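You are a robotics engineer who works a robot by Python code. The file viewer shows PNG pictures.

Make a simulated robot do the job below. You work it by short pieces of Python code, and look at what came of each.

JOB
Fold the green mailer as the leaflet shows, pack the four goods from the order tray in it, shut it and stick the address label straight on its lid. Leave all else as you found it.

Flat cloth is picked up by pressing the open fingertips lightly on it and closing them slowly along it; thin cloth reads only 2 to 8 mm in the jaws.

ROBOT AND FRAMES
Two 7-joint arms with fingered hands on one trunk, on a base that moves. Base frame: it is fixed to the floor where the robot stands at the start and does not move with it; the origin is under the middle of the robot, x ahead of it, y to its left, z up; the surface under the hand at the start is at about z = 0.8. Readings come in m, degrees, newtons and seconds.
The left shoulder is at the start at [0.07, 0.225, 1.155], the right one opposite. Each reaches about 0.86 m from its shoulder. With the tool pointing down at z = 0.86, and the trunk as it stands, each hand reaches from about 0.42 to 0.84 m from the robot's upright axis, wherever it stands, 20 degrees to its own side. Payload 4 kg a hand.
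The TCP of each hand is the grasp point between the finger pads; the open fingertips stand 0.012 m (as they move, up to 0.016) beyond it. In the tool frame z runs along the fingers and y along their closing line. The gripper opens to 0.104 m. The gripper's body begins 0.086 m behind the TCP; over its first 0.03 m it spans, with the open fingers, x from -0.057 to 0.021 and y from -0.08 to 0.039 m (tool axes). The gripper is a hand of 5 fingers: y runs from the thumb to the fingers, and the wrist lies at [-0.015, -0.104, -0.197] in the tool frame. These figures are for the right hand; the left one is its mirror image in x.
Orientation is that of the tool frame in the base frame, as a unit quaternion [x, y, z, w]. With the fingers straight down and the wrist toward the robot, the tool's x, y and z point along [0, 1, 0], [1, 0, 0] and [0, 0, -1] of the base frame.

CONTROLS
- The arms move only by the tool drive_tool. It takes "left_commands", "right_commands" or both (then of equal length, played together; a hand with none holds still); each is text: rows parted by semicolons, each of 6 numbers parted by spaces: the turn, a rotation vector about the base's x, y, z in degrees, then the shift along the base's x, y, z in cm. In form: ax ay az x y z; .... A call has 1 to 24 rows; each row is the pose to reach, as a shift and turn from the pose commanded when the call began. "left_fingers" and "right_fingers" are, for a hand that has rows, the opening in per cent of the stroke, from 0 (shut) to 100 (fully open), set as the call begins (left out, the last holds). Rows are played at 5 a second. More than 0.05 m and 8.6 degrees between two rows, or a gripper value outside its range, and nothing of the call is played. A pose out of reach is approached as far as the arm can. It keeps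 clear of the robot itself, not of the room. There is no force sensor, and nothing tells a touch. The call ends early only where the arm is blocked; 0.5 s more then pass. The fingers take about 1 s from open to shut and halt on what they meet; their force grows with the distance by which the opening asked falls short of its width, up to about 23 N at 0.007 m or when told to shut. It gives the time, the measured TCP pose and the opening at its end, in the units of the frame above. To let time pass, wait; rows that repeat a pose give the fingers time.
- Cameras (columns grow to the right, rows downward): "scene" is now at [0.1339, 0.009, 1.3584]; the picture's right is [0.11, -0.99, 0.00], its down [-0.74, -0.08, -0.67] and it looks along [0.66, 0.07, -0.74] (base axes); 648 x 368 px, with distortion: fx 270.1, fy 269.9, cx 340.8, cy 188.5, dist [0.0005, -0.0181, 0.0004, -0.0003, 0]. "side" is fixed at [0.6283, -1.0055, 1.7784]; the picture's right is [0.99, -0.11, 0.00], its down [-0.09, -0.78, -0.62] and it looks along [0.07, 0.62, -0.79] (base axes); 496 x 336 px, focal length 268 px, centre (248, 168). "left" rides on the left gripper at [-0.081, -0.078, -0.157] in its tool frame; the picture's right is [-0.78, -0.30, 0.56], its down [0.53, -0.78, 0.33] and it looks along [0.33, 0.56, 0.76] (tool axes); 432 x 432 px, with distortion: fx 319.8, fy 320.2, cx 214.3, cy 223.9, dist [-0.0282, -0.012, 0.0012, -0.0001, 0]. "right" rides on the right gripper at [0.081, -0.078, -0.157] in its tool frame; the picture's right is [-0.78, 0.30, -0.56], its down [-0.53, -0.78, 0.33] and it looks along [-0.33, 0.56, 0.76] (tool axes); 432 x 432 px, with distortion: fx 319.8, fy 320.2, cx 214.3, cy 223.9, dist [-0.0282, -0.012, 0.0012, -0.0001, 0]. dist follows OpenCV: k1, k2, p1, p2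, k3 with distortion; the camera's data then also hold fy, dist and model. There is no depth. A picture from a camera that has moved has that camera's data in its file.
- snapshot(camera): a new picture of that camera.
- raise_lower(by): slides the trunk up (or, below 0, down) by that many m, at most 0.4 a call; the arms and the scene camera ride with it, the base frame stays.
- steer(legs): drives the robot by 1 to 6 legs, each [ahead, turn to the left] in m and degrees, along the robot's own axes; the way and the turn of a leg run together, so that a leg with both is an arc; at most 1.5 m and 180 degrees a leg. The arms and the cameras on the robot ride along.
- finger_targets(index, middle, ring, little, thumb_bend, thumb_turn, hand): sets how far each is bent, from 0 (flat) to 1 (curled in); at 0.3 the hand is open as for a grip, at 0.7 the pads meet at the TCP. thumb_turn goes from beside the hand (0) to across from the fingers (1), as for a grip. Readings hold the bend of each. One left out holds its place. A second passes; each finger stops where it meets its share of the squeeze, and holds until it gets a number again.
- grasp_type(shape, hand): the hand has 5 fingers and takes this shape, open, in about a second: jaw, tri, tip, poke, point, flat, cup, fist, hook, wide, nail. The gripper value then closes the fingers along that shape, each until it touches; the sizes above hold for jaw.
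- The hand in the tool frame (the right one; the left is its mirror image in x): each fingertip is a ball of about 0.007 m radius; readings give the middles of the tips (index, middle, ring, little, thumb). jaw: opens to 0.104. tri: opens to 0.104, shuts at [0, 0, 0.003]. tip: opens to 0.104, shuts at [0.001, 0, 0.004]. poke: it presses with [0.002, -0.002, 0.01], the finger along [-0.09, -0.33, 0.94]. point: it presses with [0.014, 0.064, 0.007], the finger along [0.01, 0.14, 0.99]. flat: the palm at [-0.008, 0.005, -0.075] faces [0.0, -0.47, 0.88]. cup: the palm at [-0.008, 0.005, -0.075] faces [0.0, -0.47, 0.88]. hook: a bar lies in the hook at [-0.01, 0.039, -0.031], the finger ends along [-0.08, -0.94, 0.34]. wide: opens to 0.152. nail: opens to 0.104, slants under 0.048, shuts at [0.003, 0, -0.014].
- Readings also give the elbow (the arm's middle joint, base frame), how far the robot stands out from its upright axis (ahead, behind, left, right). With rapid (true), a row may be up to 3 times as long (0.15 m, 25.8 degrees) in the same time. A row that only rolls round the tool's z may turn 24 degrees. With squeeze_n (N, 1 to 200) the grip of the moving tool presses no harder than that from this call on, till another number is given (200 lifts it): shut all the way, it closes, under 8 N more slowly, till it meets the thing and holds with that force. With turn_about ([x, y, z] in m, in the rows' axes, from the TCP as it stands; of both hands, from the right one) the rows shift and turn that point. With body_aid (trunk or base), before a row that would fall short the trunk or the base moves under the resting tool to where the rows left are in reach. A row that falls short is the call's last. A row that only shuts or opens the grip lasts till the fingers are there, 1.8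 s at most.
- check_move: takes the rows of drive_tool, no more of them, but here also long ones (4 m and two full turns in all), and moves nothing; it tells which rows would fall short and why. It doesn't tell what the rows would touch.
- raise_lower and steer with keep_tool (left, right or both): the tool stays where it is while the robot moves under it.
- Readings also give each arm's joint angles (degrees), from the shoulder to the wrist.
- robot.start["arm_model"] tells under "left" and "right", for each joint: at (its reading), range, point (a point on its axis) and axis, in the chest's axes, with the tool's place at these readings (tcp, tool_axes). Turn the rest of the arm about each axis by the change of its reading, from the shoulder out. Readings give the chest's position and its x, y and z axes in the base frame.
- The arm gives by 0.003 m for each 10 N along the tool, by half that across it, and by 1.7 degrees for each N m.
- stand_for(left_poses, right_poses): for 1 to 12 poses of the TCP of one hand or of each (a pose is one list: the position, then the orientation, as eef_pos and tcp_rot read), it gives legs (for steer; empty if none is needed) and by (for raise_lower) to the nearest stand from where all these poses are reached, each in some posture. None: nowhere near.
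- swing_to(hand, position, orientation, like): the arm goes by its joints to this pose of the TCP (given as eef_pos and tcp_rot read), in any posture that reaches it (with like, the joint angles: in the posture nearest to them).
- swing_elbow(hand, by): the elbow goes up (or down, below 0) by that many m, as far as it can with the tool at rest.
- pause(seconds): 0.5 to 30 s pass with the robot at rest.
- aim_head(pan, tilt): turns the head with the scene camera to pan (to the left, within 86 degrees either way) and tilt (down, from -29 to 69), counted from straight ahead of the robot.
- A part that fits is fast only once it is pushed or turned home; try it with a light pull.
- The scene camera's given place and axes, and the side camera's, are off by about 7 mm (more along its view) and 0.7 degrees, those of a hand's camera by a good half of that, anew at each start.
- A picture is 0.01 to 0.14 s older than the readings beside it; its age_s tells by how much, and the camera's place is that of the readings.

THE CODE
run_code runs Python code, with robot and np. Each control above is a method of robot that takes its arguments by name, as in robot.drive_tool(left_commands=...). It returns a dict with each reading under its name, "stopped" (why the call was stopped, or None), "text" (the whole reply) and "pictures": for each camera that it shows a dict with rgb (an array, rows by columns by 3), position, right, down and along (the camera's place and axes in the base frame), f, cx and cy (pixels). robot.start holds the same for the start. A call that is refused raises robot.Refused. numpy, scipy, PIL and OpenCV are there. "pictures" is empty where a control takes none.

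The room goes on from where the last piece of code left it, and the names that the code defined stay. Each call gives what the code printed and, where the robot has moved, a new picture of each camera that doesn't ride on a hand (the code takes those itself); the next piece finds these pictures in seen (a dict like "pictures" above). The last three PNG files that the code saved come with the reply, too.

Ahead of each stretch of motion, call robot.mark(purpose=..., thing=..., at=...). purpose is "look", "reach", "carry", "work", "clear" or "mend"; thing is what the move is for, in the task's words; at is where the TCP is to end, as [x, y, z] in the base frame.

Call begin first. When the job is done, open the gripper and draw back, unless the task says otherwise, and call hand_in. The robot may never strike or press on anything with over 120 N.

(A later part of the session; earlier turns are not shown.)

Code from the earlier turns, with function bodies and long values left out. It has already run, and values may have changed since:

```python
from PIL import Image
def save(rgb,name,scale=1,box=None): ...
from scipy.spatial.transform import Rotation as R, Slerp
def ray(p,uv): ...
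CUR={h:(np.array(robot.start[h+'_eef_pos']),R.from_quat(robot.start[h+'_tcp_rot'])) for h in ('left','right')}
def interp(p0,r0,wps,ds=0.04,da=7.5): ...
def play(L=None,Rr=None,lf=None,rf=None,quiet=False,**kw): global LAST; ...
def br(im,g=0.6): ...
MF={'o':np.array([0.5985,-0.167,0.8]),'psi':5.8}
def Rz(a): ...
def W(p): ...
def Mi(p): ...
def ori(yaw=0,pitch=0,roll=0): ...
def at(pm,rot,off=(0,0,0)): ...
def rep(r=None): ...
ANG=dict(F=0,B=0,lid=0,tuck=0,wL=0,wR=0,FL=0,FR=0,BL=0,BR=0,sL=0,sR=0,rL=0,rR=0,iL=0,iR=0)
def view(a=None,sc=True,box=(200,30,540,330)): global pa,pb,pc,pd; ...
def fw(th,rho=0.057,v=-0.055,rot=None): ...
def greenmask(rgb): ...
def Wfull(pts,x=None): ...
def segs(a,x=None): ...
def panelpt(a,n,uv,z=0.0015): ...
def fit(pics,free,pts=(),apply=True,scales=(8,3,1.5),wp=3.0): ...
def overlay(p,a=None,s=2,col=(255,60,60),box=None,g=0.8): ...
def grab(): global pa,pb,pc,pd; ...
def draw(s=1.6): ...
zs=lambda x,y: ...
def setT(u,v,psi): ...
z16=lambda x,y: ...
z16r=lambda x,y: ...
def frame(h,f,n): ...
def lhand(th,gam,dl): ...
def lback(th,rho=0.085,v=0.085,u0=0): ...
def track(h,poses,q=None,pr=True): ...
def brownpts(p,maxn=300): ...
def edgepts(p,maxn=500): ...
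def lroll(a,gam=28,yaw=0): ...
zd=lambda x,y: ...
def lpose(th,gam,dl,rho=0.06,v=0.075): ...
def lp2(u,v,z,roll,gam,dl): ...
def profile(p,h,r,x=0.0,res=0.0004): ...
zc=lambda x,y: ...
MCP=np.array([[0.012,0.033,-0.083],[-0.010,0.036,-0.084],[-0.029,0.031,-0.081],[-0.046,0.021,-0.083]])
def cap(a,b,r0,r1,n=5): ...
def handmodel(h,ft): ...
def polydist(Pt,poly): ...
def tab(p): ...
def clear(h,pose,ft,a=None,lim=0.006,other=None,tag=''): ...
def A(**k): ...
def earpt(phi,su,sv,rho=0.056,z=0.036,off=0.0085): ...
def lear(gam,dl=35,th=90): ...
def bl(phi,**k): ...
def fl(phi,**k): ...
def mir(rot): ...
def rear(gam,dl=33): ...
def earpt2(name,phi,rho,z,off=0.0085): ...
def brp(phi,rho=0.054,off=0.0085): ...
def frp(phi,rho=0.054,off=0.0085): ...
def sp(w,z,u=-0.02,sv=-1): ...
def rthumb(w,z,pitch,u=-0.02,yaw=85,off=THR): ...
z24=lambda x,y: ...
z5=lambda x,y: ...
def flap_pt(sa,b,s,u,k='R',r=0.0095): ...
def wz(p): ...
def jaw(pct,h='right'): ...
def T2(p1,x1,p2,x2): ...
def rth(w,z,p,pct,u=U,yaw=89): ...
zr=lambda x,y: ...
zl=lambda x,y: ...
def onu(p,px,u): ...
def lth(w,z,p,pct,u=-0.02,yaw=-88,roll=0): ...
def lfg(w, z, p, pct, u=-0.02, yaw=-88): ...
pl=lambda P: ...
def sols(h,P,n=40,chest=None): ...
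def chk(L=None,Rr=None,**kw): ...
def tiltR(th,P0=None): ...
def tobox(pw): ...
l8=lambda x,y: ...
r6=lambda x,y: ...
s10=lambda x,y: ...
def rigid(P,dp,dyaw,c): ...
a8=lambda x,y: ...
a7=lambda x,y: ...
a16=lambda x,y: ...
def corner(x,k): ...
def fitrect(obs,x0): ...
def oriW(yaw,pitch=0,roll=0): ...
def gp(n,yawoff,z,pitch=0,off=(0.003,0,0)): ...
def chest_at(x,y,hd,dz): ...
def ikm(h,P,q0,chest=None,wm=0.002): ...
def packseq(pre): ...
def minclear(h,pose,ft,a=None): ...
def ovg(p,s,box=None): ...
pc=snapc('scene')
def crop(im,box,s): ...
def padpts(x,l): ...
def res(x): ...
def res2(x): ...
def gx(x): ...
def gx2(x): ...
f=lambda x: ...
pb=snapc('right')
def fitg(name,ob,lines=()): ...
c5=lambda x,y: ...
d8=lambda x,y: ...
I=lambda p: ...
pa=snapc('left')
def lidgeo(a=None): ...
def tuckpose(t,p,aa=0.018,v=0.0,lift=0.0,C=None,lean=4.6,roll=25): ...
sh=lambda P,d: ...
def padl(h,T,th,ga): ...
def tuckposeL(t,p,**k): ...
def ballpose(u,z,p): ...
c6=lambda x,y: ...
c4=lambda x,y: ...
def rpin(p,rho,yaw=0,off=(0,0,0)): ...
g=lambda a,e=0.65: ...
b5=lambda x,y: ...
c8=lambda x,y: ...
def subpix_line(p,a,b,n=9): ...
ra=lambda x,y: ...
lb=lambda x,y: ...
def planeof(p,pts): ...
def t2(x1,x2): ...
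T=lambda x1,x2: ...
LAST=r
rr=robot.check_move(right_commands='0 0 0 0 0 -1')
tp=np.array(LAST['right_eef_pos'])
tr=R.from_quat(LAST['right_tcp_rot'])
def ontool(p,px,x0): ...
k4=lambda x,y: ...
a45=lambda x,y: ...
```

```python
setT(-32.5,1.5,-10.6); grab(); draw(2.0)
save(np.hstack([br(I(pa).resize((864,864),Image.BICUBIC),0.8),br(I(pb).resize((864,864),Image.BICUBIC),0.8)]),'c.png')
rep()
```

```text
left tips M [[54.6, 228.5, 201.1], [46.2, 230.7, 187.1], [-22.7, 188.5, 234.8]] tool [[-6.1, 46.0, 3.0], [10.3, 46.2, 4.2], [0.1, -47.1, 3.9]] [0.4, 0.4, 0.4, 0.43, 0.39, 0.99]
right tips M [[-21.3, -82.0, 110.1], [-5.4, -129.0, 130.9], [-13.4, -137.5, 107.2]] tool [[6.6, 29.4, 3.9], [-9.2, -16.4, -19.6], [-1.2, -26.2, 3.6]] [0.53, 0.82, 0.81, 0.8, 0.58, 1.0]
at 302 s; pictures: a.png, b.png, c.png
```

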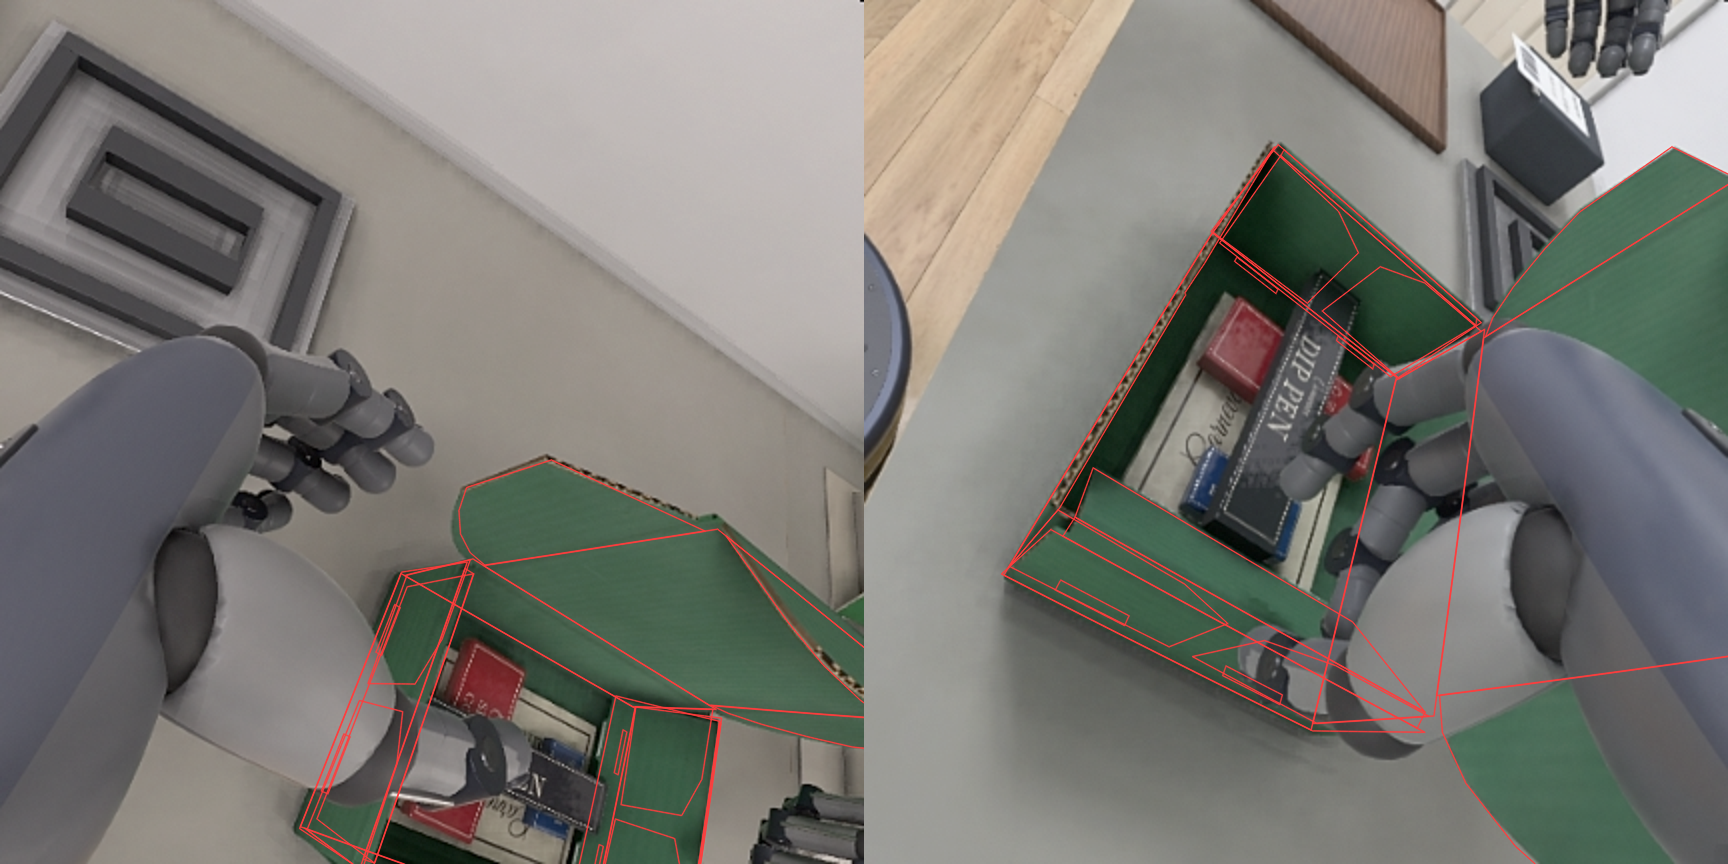

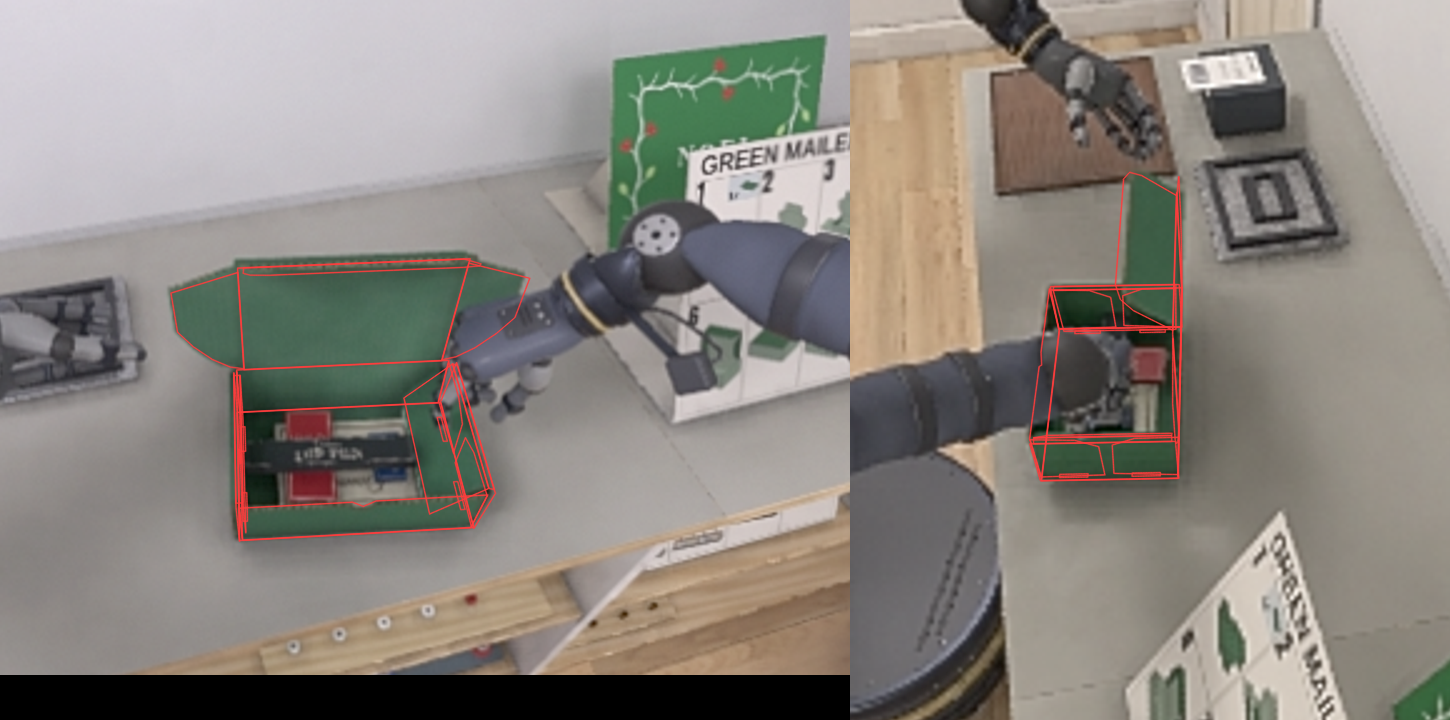

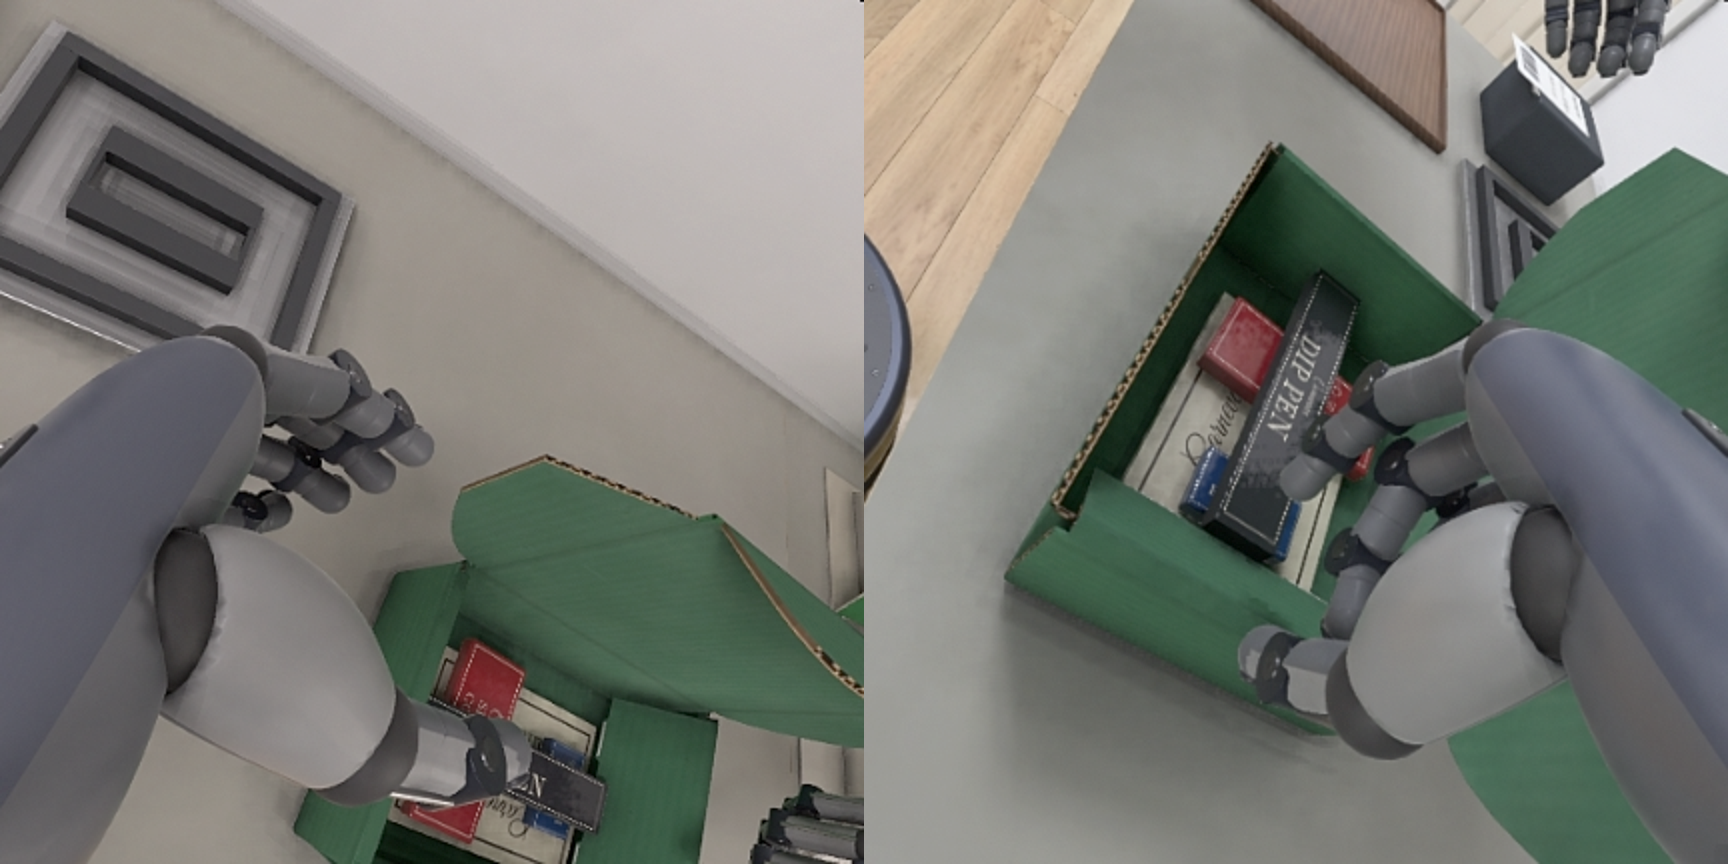

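```python
rc=panelpt(ANG,'rR',(0.0,-0.1985),0.0); print('rim corner',np.round(rc*1000,1),'wall top outer',np.round(panelpt(ANG,'sR',(0,-0.192),0.0)*1000,1))
print([k for k in LAST if 'right' in k]); print(Mi(np.array(LAST['right_eef_pos']))*1000, Mi(CUR['right'][0])*1000)
ft=np.array(LAST['right_fingertips']); print(np.round(ft*1000,1))
for ro in (-6,0,6):
    P=at((0.0,rc[1],rc[2]),ori(90,-9,ro),(-0.0092,-0.006,-0.0115)); print(ro,np.round(Mi(P[0]+P[1].apply(ft))*1000,1).tolist())
PP=lambda dz,dv=0,pi=-9,ro=0:at((0.0,rc[1]+dv,rc[2]+dz),ori(90,pi,ro),(-0.0092,-0.006,-0.0115))
clear('right',PP(0.002),ft,lim=0.01)
chk(None,interp(*CUR['right'],[PP(0.02),PP(0.002),PP(-0.014)],0.02,6))
```

```text
rim corner [   0.  -117.8   79.1] wall top outer [  -0.  -124.5   74.8]
['right_eef_pos', 'right_tcp_rot', 'right_width', 'right_shape', 'right_bend', 'right_fingertips', 'right_joint angles', 'right_elbow']
[ -14.6362 -111.5555  112.3   ] [ -15.9019 -108.8115  112.    ]
[[  6.6  29.4   3.9]
 [ -9.2 -16.4 -19.6]
 [-23.9 -14.5 -21.2]
 [-35.3 -10.9 -25.9]
 [ -1.2 -26.2   3.6]]
-6 [[-14.1, -85.5, 56.8], [-0.8, -126.9, 88.7], [13.6, -124.5, 91.5], [24.5, -120.0, 96.7], [-6.4, -140.3, 66.6]]
0 [[-15.8, -85.3, 58.4], [-0.0, -126.8, 88.7], [14.7, -124.7, 90.0], [26.1, -120.4, 94.1], [-8.0, -140.2, 67.4]]
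6 [[-17.3, -85.0, 60.1], [0.8, -126.9, 88.7], [15.6, -125.0, 88.4], [27.5, -120.9, 91.3], [-9.5, -140.0, 68.3]]
 sR/mid 10; sR/midT 8; sR/ringT 9; sR/th 9; sR/thT 8; rR/mid 6; rR/midT 7; rR/ring 7; rR/ringT 8; rR/th 9; rR/thT 9; iR/idxT 4; iR/mid 6; iR/midT 8; iR/ring 7; iR/ringT 8
every row is in reach
at 302 s; pictures: scene, side
```

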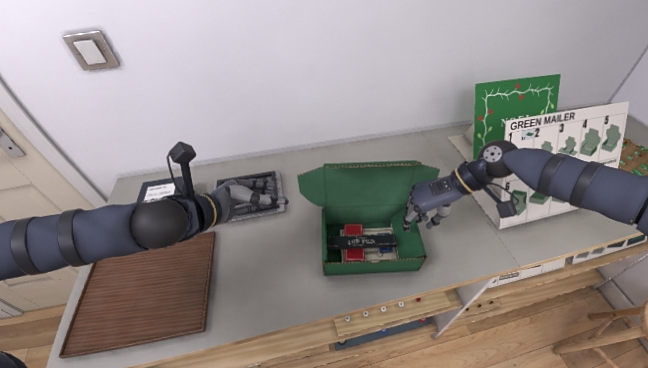

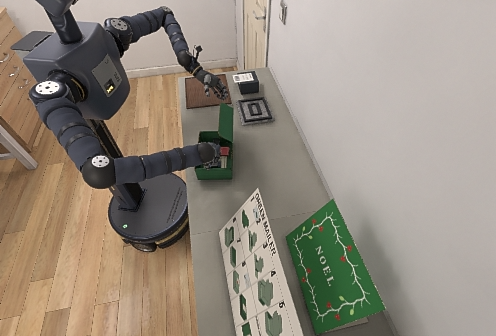

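```python
PP=lambda dz,dv=0,pi=-9,ro=3:at((0.0,rc[1]+dv,rc[2]+dz),ori(90,pi,ro),(-0.0092,-0.006,-0.0115))
robot.mark(purpose='mend',thing='green mailer: right inner flap',at=PP(-0.012,0.002)[0].tolist())
r=play(None,interp(*CUR['right'],[PP(0.012,0.002)],0.02,6)+[PP(0.003,0.002),PP(-0.002,0.002)])
def err(h='right'):
    e=Mi(np.array(LAST[h+'_eef_pos']))-Mi(CUR[h][0]); rv=Rz(-MF['psi']).apply((R.from_quat(LAST[h+'_tcp_rot'])*CUR[h][1].inv()).as_rotvec(degrees=True))
    print(h,'at',np.round(Mi(np.array(LAST[h+'_eef_pos']))*1000,1),'err mm',np.round(e*1000,1),'deg',np.round(rv,1))
err(); rep(); grab()
save(np.hstack([g(crop(I(pb),(60,150,330,420),3.2),0.7),g(crop(I(pa),(240,290,432,432),6.085),0.7)[:864]]),'a.png'); save(g(crop(I(pc),(375,175,465,280),8),0.7),'b.png')
```

```text
t 303.9 stopped None
  left [0.5945 0.0478 1.0166] err mm [1.3 0.  0.6] deg [-0.2  0.   0.1] w 0.0789 q [58.7, 75.7, -83.5, 133.7, 17.9, -40.5, 162.0]
  right [ 0.5436 -0.2739  0.8636] err mm [ 0.7 -1.  -1.7] deg [ 0.5 -0.1 -0.2] w 0.0405 q [80.1, 35.9, -105.5, 80.0, 114.8, -55.4, -66.0]
right at [  -9.  -112.6   63.6] err mm [ 0.8 -0.9 -1.7] deg [ 0.5 -0.1 -0.2]
left tips M [[54.6, 228.5, 201.1], [46.2, 230.7, 187.1], [-22.7, 188.5, 234.8]] tool [[-6.1, 46.0, 3.0], [10.3, 46.2, 4.2], [0.1, -47.1, 3.9]] [0.4, 0.4, 0.4, 0.43, 0.39, 0.99]
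right tips M [[-15.7, -84.0, 55.7], [3.6, -122.9, 110.3], [-8.1, -139.0, 63.9]] tool [[6.6, 29.4, 3.9], [-10.3, -17.1, -45.3], [-1.2, -26.2, 3.6]] [0.53, 0.93, 0.93, 0.9, 0.55, 1.0]
at 304 s; pictures: scene, side, b.png
```

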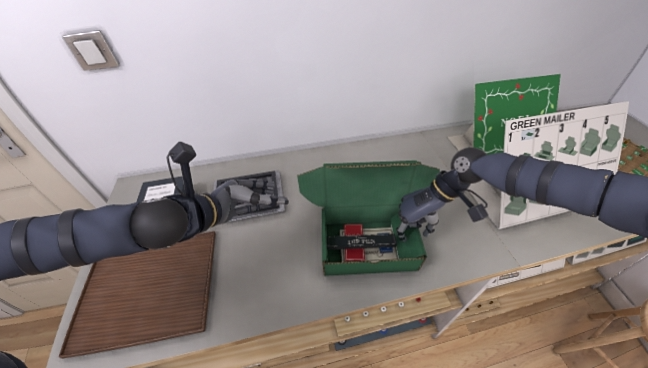

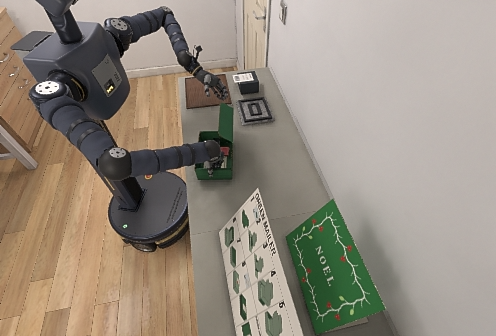

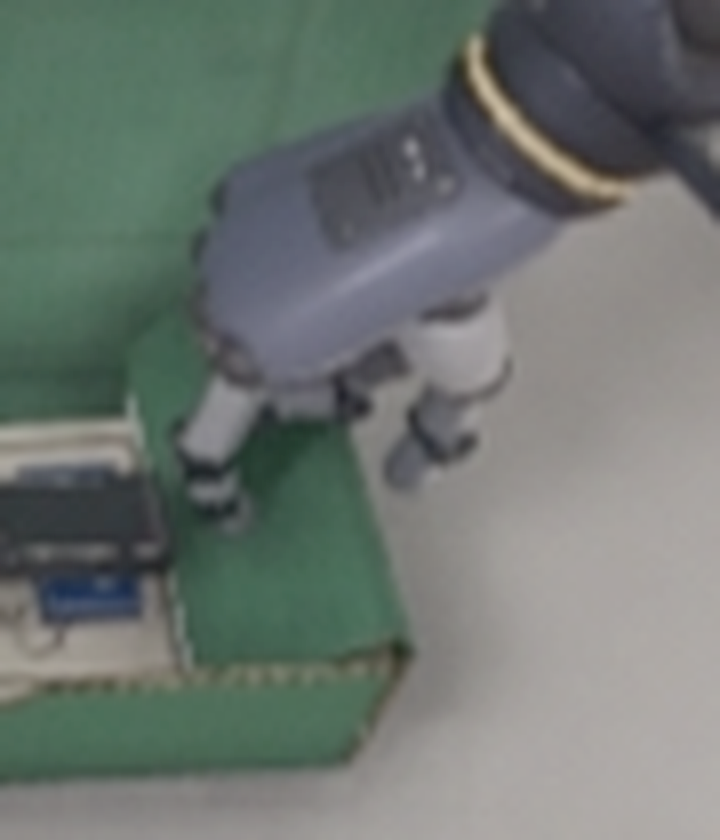

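```python
print(np.round(np.array(LAST['right_fingertips'])*1000,1)); print(np.round(np.array(MCP)*1000,1))
grab()
save(g(crop(I(pb),(60,150,330,420),4),0.7),'a.png'); save(g(crop(I(pa),(240,290,432,432),6),0.7),'b.png')
```

```text
[[  6.6  29.4   3.9]
 [-10.3 -17.1 -45.3]
 [-23.2 -22.1 -48.5]
 [-32.8 -18.9 -47.3]
 [ -1.2 -26.2   3.6]]
[[ 12.  33. -83.]
 [-10.  36. -84.]
 [-29.  31. -81.]
 [-46.  21. -83.]]
at 304 s; pictures: a.png, b.png
```

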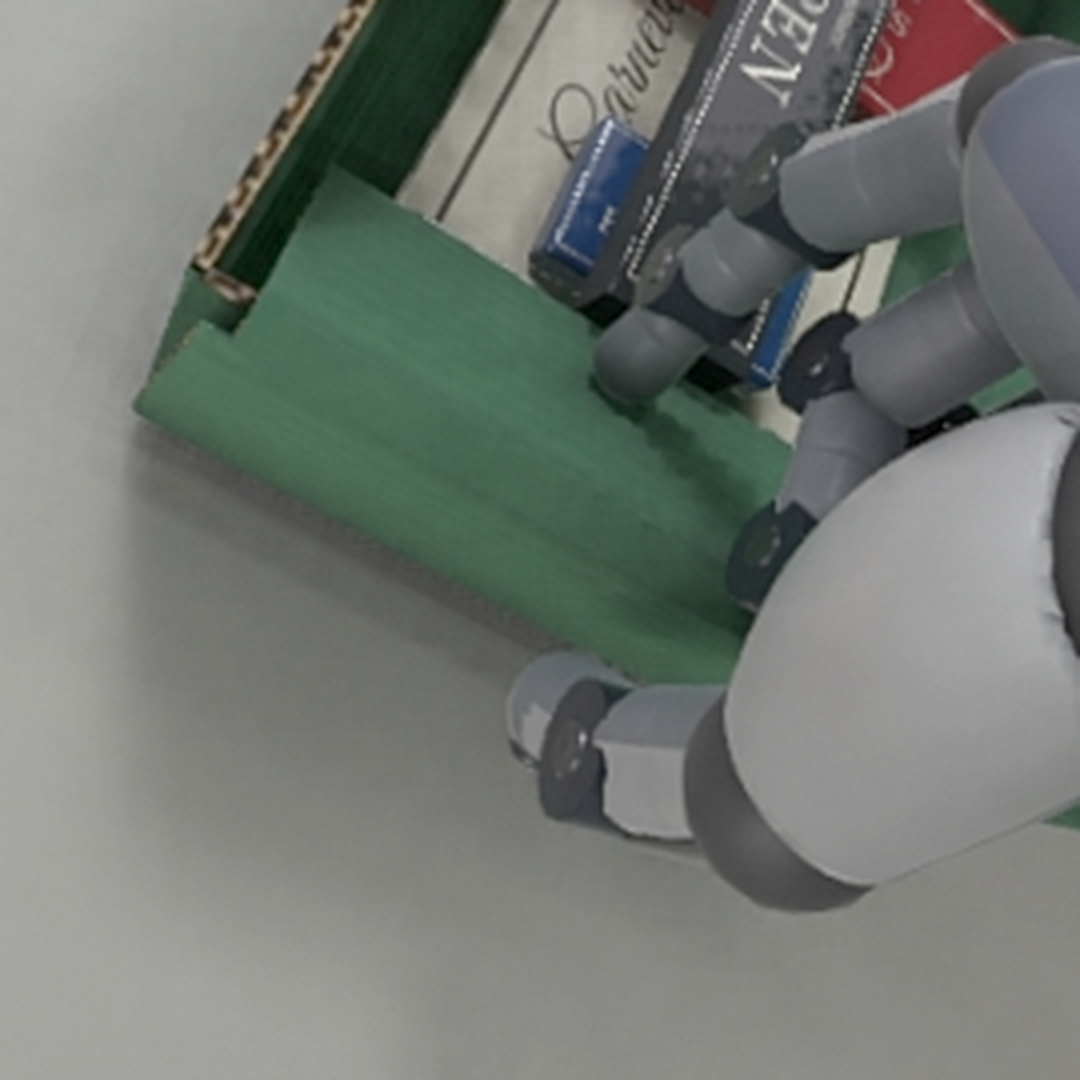

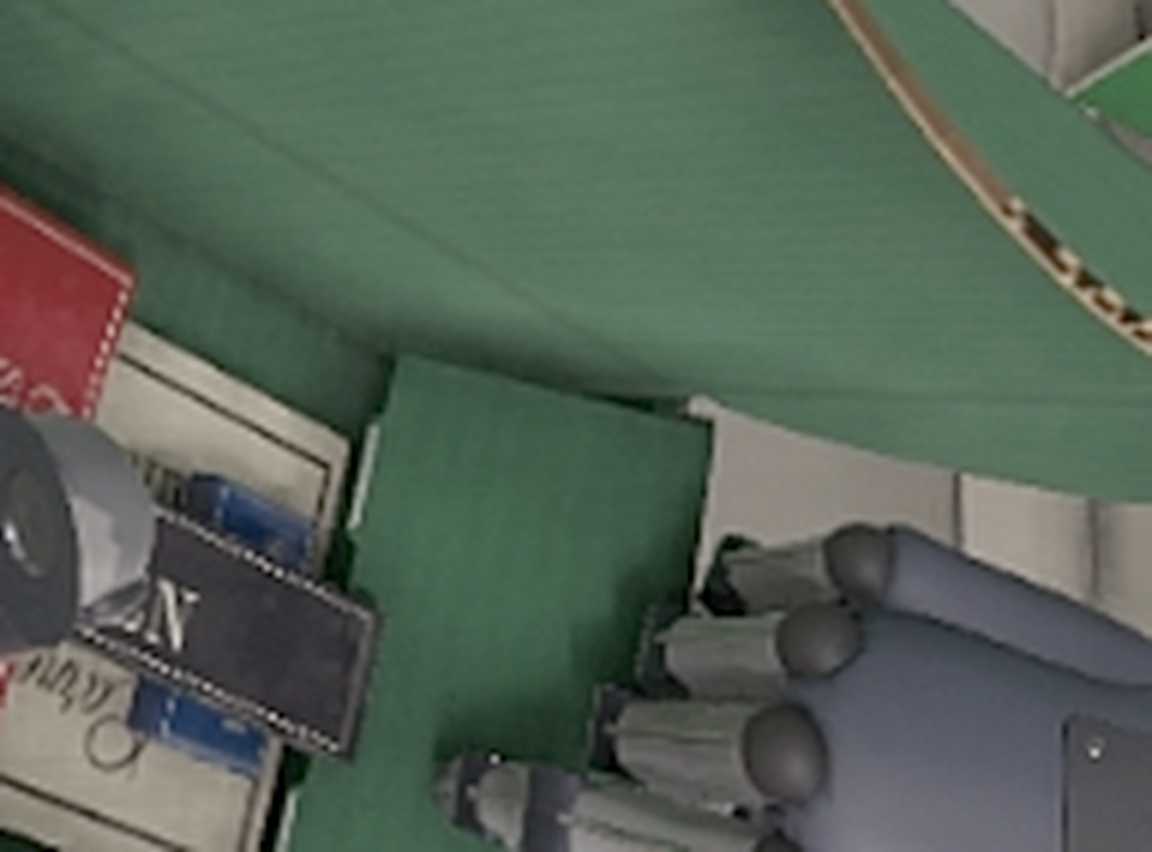

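```python
tp=np.array(LAST['right_eef_pos']); tr=R.from_quat(LAST['right_tcp_rot'])
a4=lambda x,y:(60+x/4-0.5,150+y/4-0.5)
for nm,px,x0 in (('midPIP',a4(818,365),-0.001),('midDIP',a4(762,548),-0.002),('idxPIP',a4(765,172),0.018),('idxDIP',a4(660,265),0.015),('idxTip',a4(638,360),0.0066),('thTip',a4(560,700),-0.001)):
    q_=ontool(pb,px,x0); print(nm,np.round(q_*1000,1),np.round(Mi(tp+tr.apply(q_))*1000,1))
save(overlay(pb,s=4,box=(60,150,330,420)),'a.png')
```

```text
midPIP [ -1.   17.4 -34.7] [ -6.2 -90.2  95.2]
midDIP [ -2.   -9.2 -31.3] [  -5.4 -117.    95.8]
idxPIP [ 18.   36.3 -38.7] [-24.9 -70.8  97.4]
idxDIP [ 15.   34.8 -10.7] [-23.3 -76.4  69.8]
idxTip [ 6.6 27.3  2.9] [-15.7 -86.   57. ]
thTip [ -1.  -26.1   5.8] [  -8.4 -139.2   61.7]
at 304 s; pictures: a.png
```

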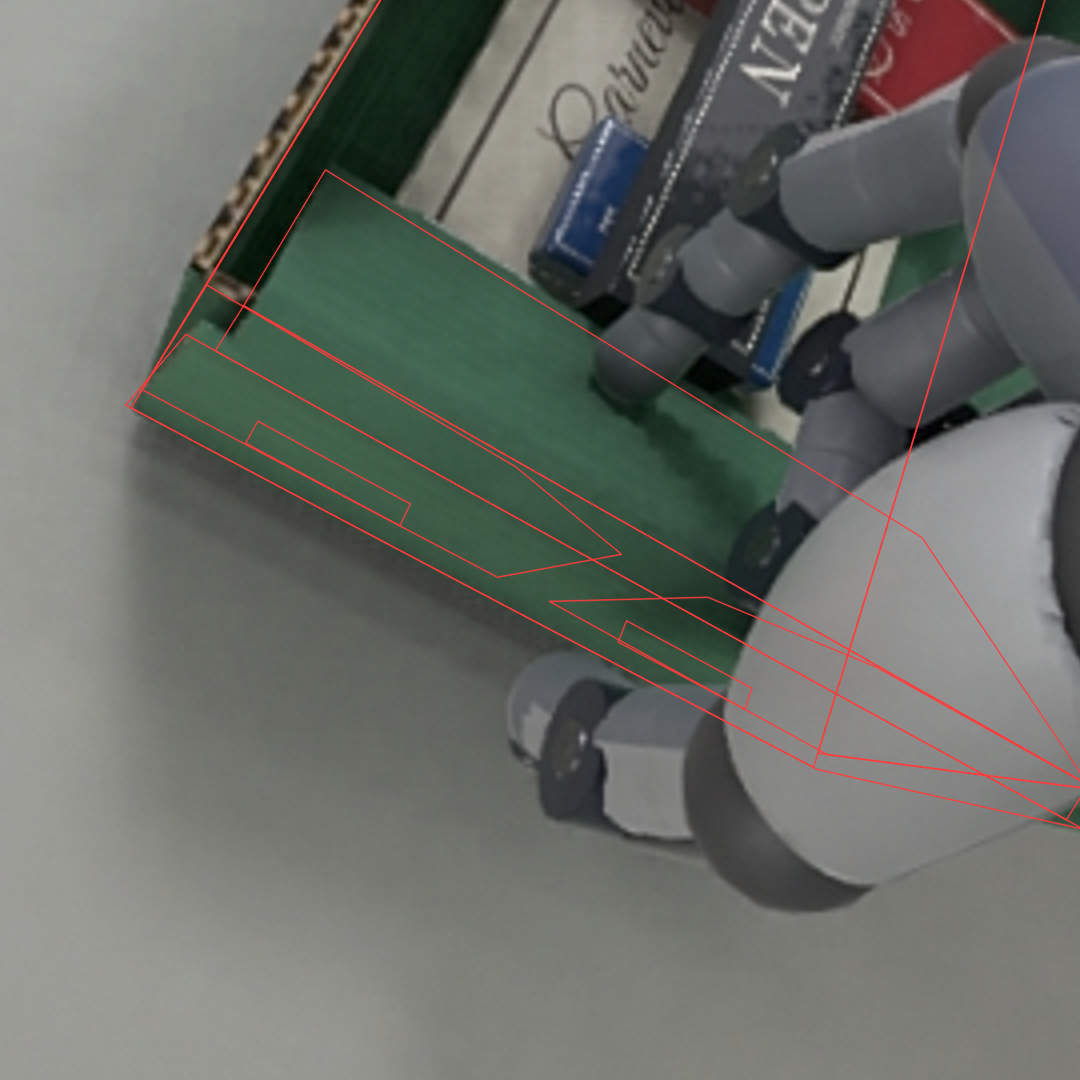

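```python
PP=lambda dz,pi=-18,v=-0.116,ro=3:at((0.0,v,0.079+dz),ori(90,pi,ro),(-0.010,-0.005,-0.0238))
ft=np.array(LAST['right_fingertips'])
seq=[PP(0.003,-9.5),PP(-0.002,-11),PP(-0.005,-14.5),PP(-0.008,-18),PP(-0.010,-18)]
print(np.round(Mi(seq[0][0])*1000,1)); clear('right',seq[-1],ft,lim=0.008); r=chk(None,seq)
r=play(None,seq,quiet=True); err(); print(r['right_bend'],np.round(np.array(r['right_fingertips'])*1000,1).tolist(),np.round(r['right_joint angles']))
grab()
save(g(crop(I(pb),(40,130,330,420),3.6),0.7),'a.png'); save(g(crop(I(pa),(240,290,432,432),6),0.7),'b.png')
```

```text
[ -11.2 -114.9   58.2]
 sR/mid 7; sR/ring 8; sR/th 8; rR/mid 2; rR/midT 7; rR/ring 2; rR/lit 4; rR/th 8; iR/idx -9; iR/idxT 1; iR/mid 2; iR/midT 7; iR/ring 2; iR/lit 4
every row is in reach
right at [ -10.5 -118.1   47. ] err mm [0.8 0.3 1.7] deg [ 0.5 -0.4 -0.1]
[0.54, 1.0, 1.0, 0.97, 0.55, 1.0] [[7.1, 26.5, 4.5], [-10.1, -4.3, -57.5], [-24.5, -10.2, -61.9], [-35.4, -13.6, -63.1], [-1.2, -26.2, 3.6]] [  83.   32. -112.   81.  108.  -54.  -58.]
at 305 s; pictures: scene, side, a.png, b.png
```

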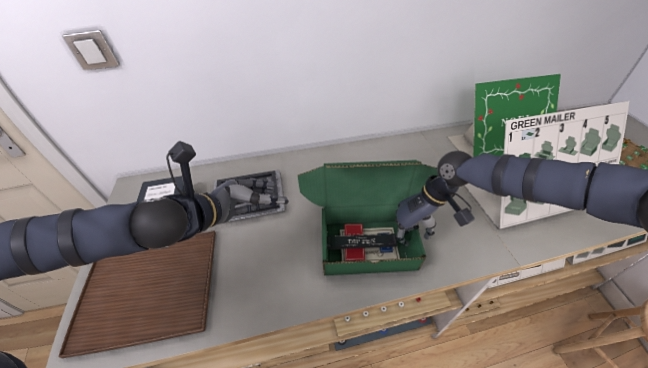

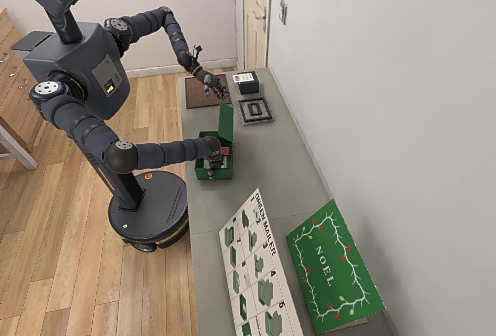

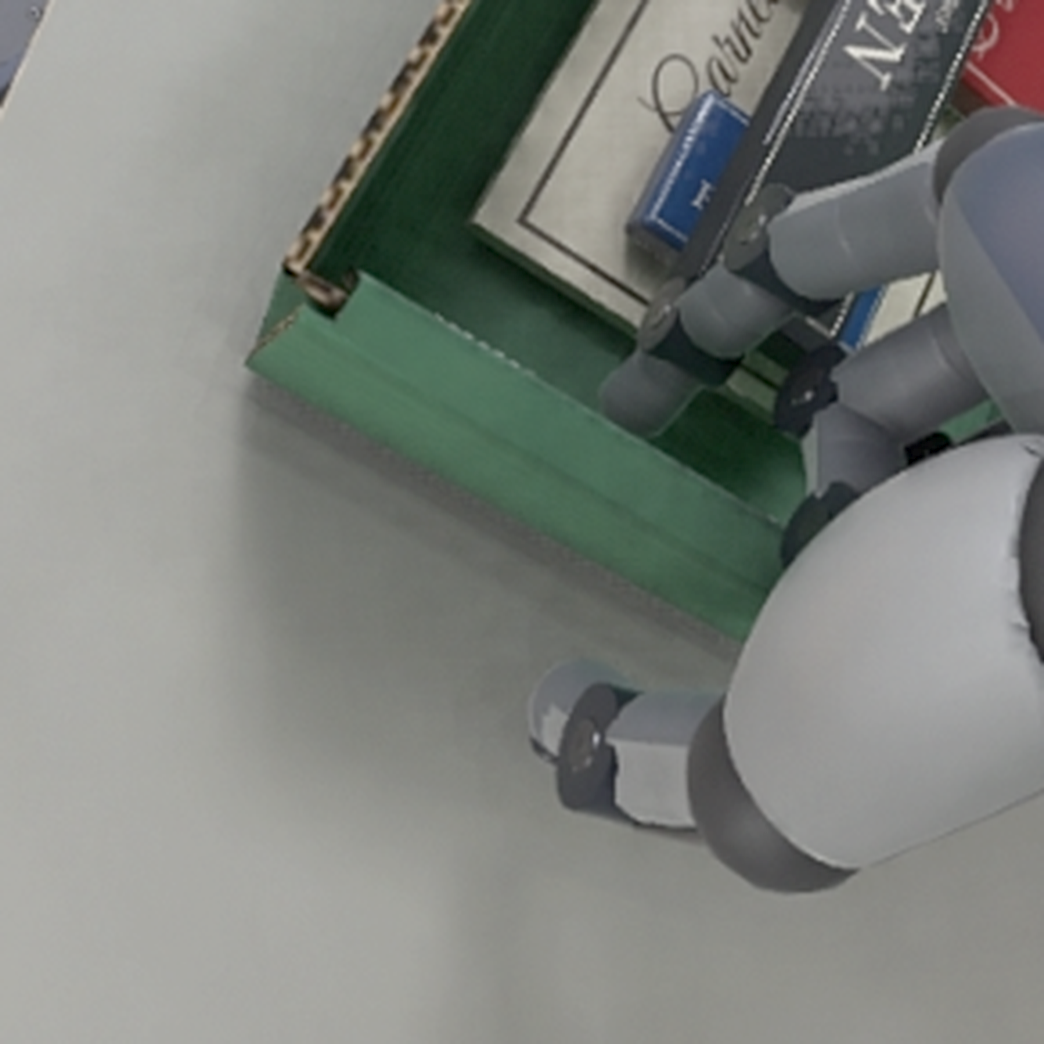

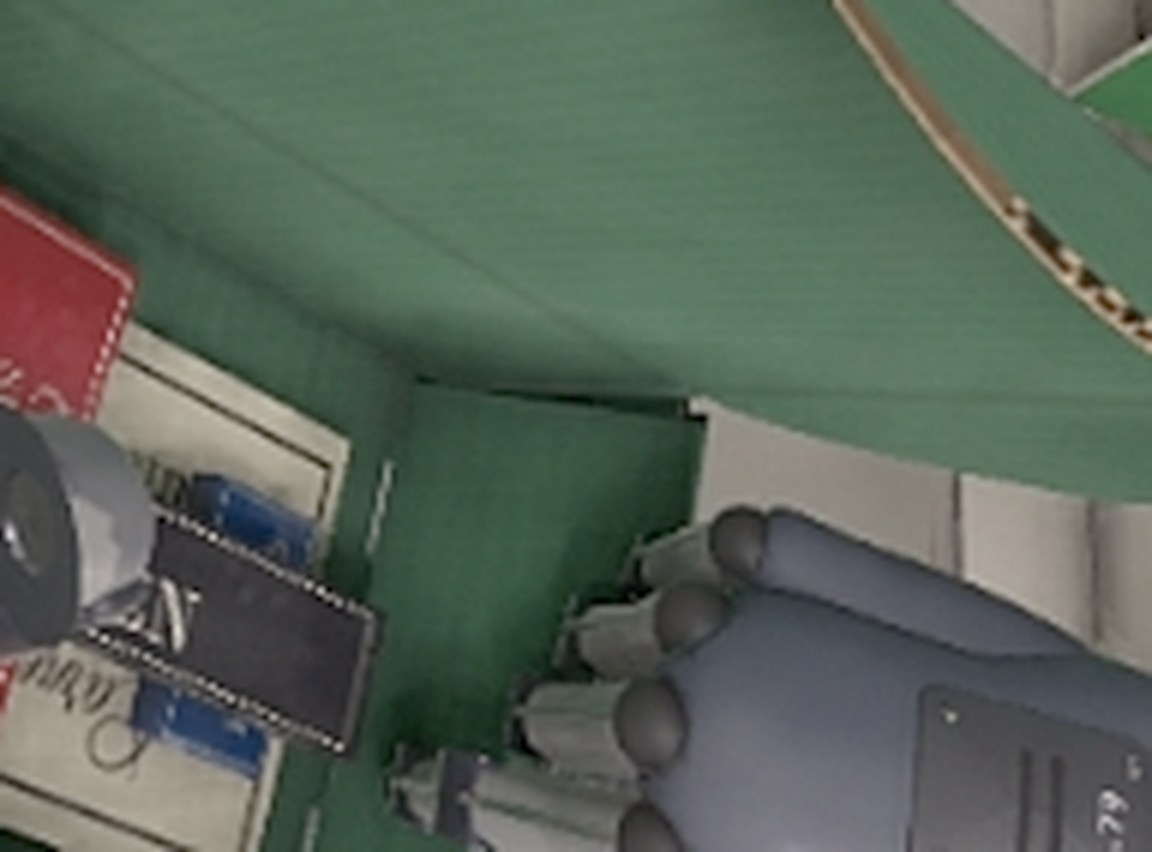

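```python
tp=np.array(LAST['right_eef_pos']); tr=R.from_quat(LAST['right_tcp_rot'])
a4=lambda x,y:(40+x/3.6-0.5,130+y/3.6-0.5)
for nm,px,x0 in (('midPIP',a4(806,395),-0.001),('midDIP',a4(820,527),-0.002),('idxPIP',a4(757,232),0.018),('idxDIP',a4(658,320),0.015),('idxTip',a4(640,398),0.0071)):
    q_=ontool(pb,px,x0); print(nm,np.round(q_*1000,1),np.round(Mi(tp+tr.apply(q_))*1000,1))
def onuu(p,px,u):
    o,d=ray(p,px); o2=Mi(o); d2=Mi(o+d)-o2; return o2+d2*(u-o2[0])/d2[0]
for nm,px,u in (('wall top',a4(298,307),-0.078),('rim in',a4(334,322),-0.074),('wall base',a4(247,361),-0.078),('flap corner',a4(358,272),-0.0705),('front top',a4(287,266),-0.079)):
    print(nm,np.round(onuu(pb,px,u)*1000,1))
print(Mi(pb['position']))
ANG.update(sR=87,rR=82,iR=82)
save(overlay(pb,s=4,box=(60,150,330,420)),'a.png'); save(overlay(pa,s=6,box=(240,290,432,432)),'b.png'); save(g(crop(I(pb),(90,185,160,245),14),0.8),'c.png')
```

```text
midPIP [ -1.   19.5 -32.9] [ -7.9 -89.6  72.4]
midDIP [ -2.   -5.5 -42.4] [  -6.5 -110.6   89. ]
idxPIP [ 18.   37.  -36.9] [-26.6 -71.4  71.8]
idxDIP [15.  34.9 -7.3] [-25.  -82.4  44.1]
idxTip [ 7.1 27.9  5.7] [-17.7 -93.1  33.5]
wall top [ -78.  -113.1   48.9]
rim in [ -74.  -116.    68.1]
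wall base [ -78.  -116.6   -6.9]
flap corner [-70.5 -95.9  15.9]
front top [-79.  -80.9 -81.4]
[-0.087  -0.1457  0.2227]
at 305 s; pictures: a.png, b.png, c.png
```

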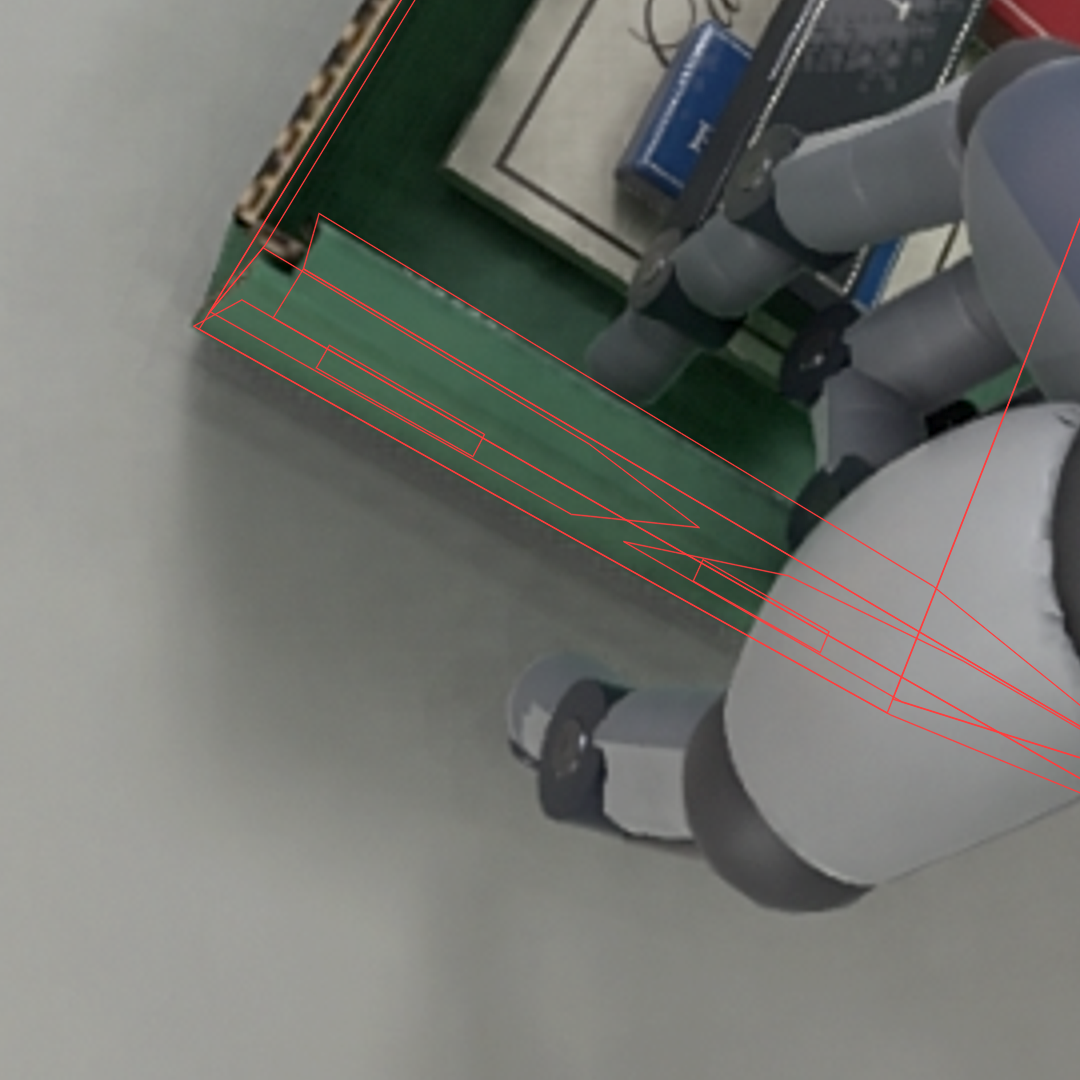

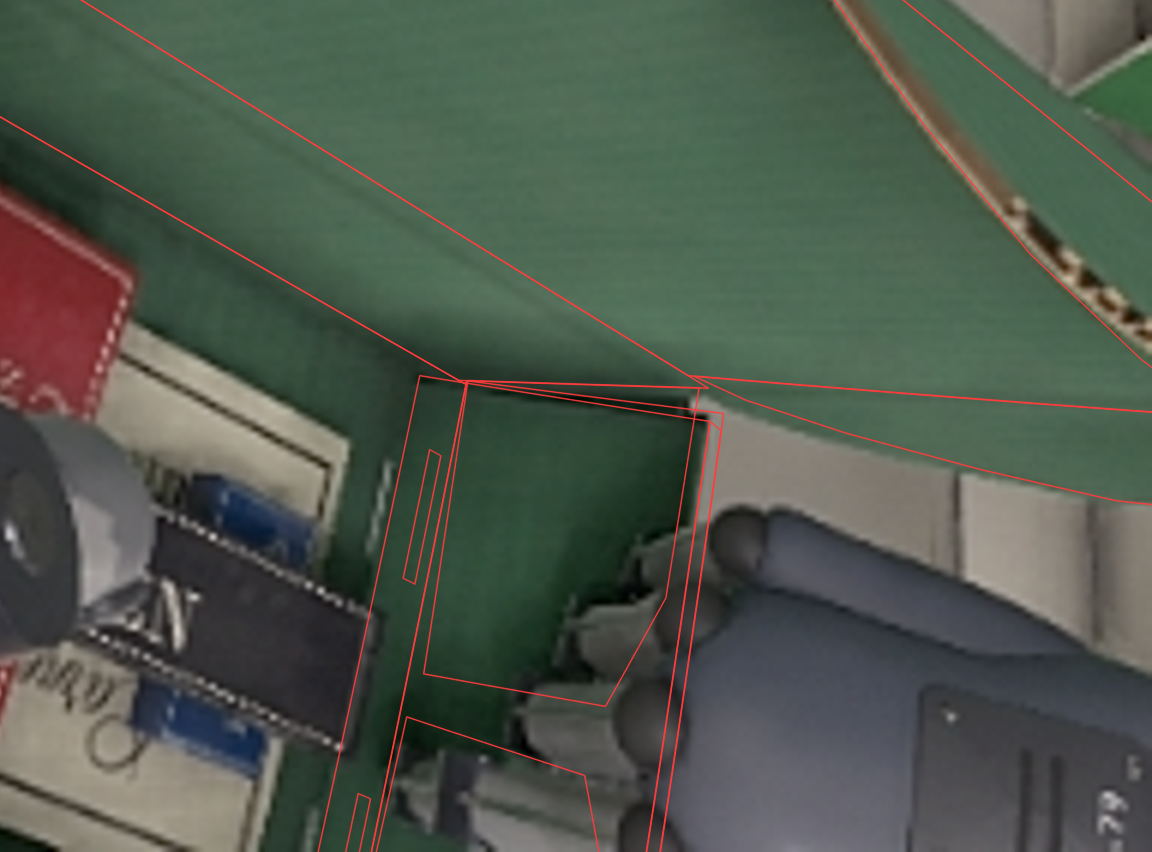

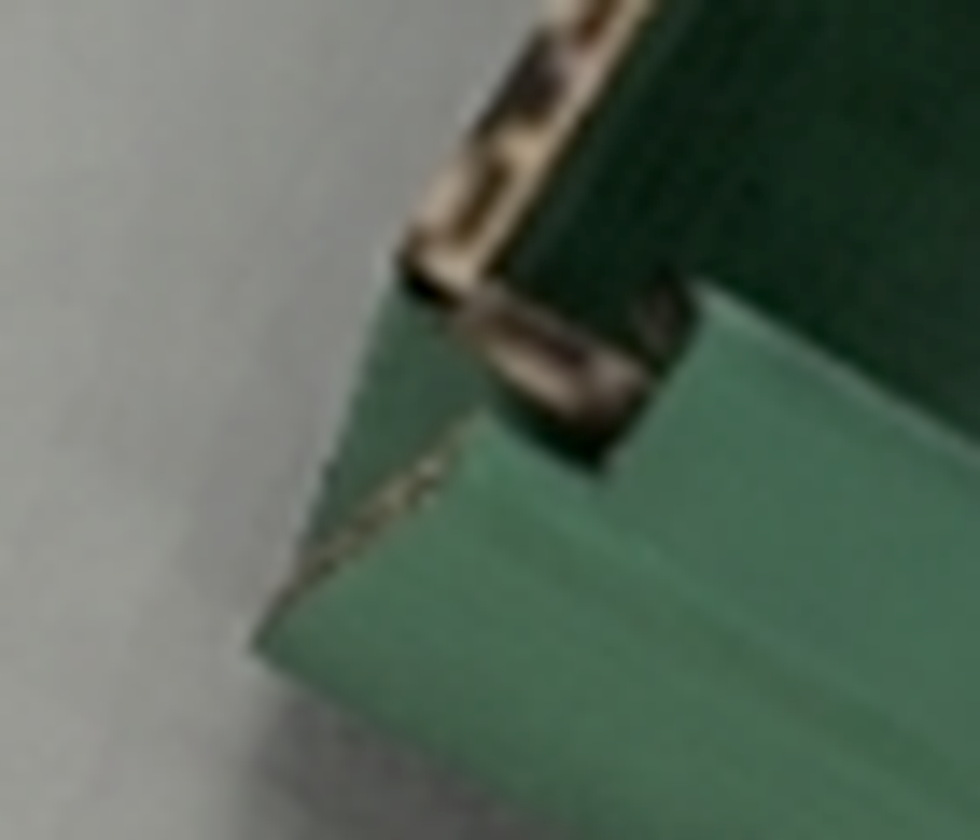

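```python
ct=tr.inv().apply(W((0.0,-0.111,0.077))-tp); print(np.round(ct*1000,1))
PP=lambda dz,pi=3,v=-0.1115,ro=3:at((-0.0008,v,0.077+dz),ori(90,pi,ro),ct)
seq=[PP(-0.003,-13),PP(-0.004,-7.5),PP(-0.005,-2),PP(-0.007,3),PP(-0.010,3)]
r=play(None,seq,quiet=True); err(); print(r['right_bend'],np.round(np.array(r['right_fingertips'])*1000,1).tolist(),np.round(r['right_joint angles']))
def look2():
    grab()
    save(g(crop(I(pb),(40,130,330,420),3.6),0.7),'a.png'); save(g(crop(I(pa),(260,320,400,432),8),0.7),'b.png')
look2()
```

```text
[ -9.   -2.2 -31.2]
right at [ -10.4 -108.8   44.5] err mm [ 1.1 -1.1  8. ] deg [-0.  -0.5  0.1]
[0.53, 1.0, 1.0, 1.0, 0.55, 1.0] [[5.8, 28.8, 4.2], [-10.6, -4.2, -60.0], [-24.4, -9.3, -63.5], [-35.4, -9.5, -66.7], [-1.2, -26.2, 3.6]] [  73.   38. -100.   74.  126.  -55.  -82.]
at 307 s; pictures: scene, side, a.png, b.png
```

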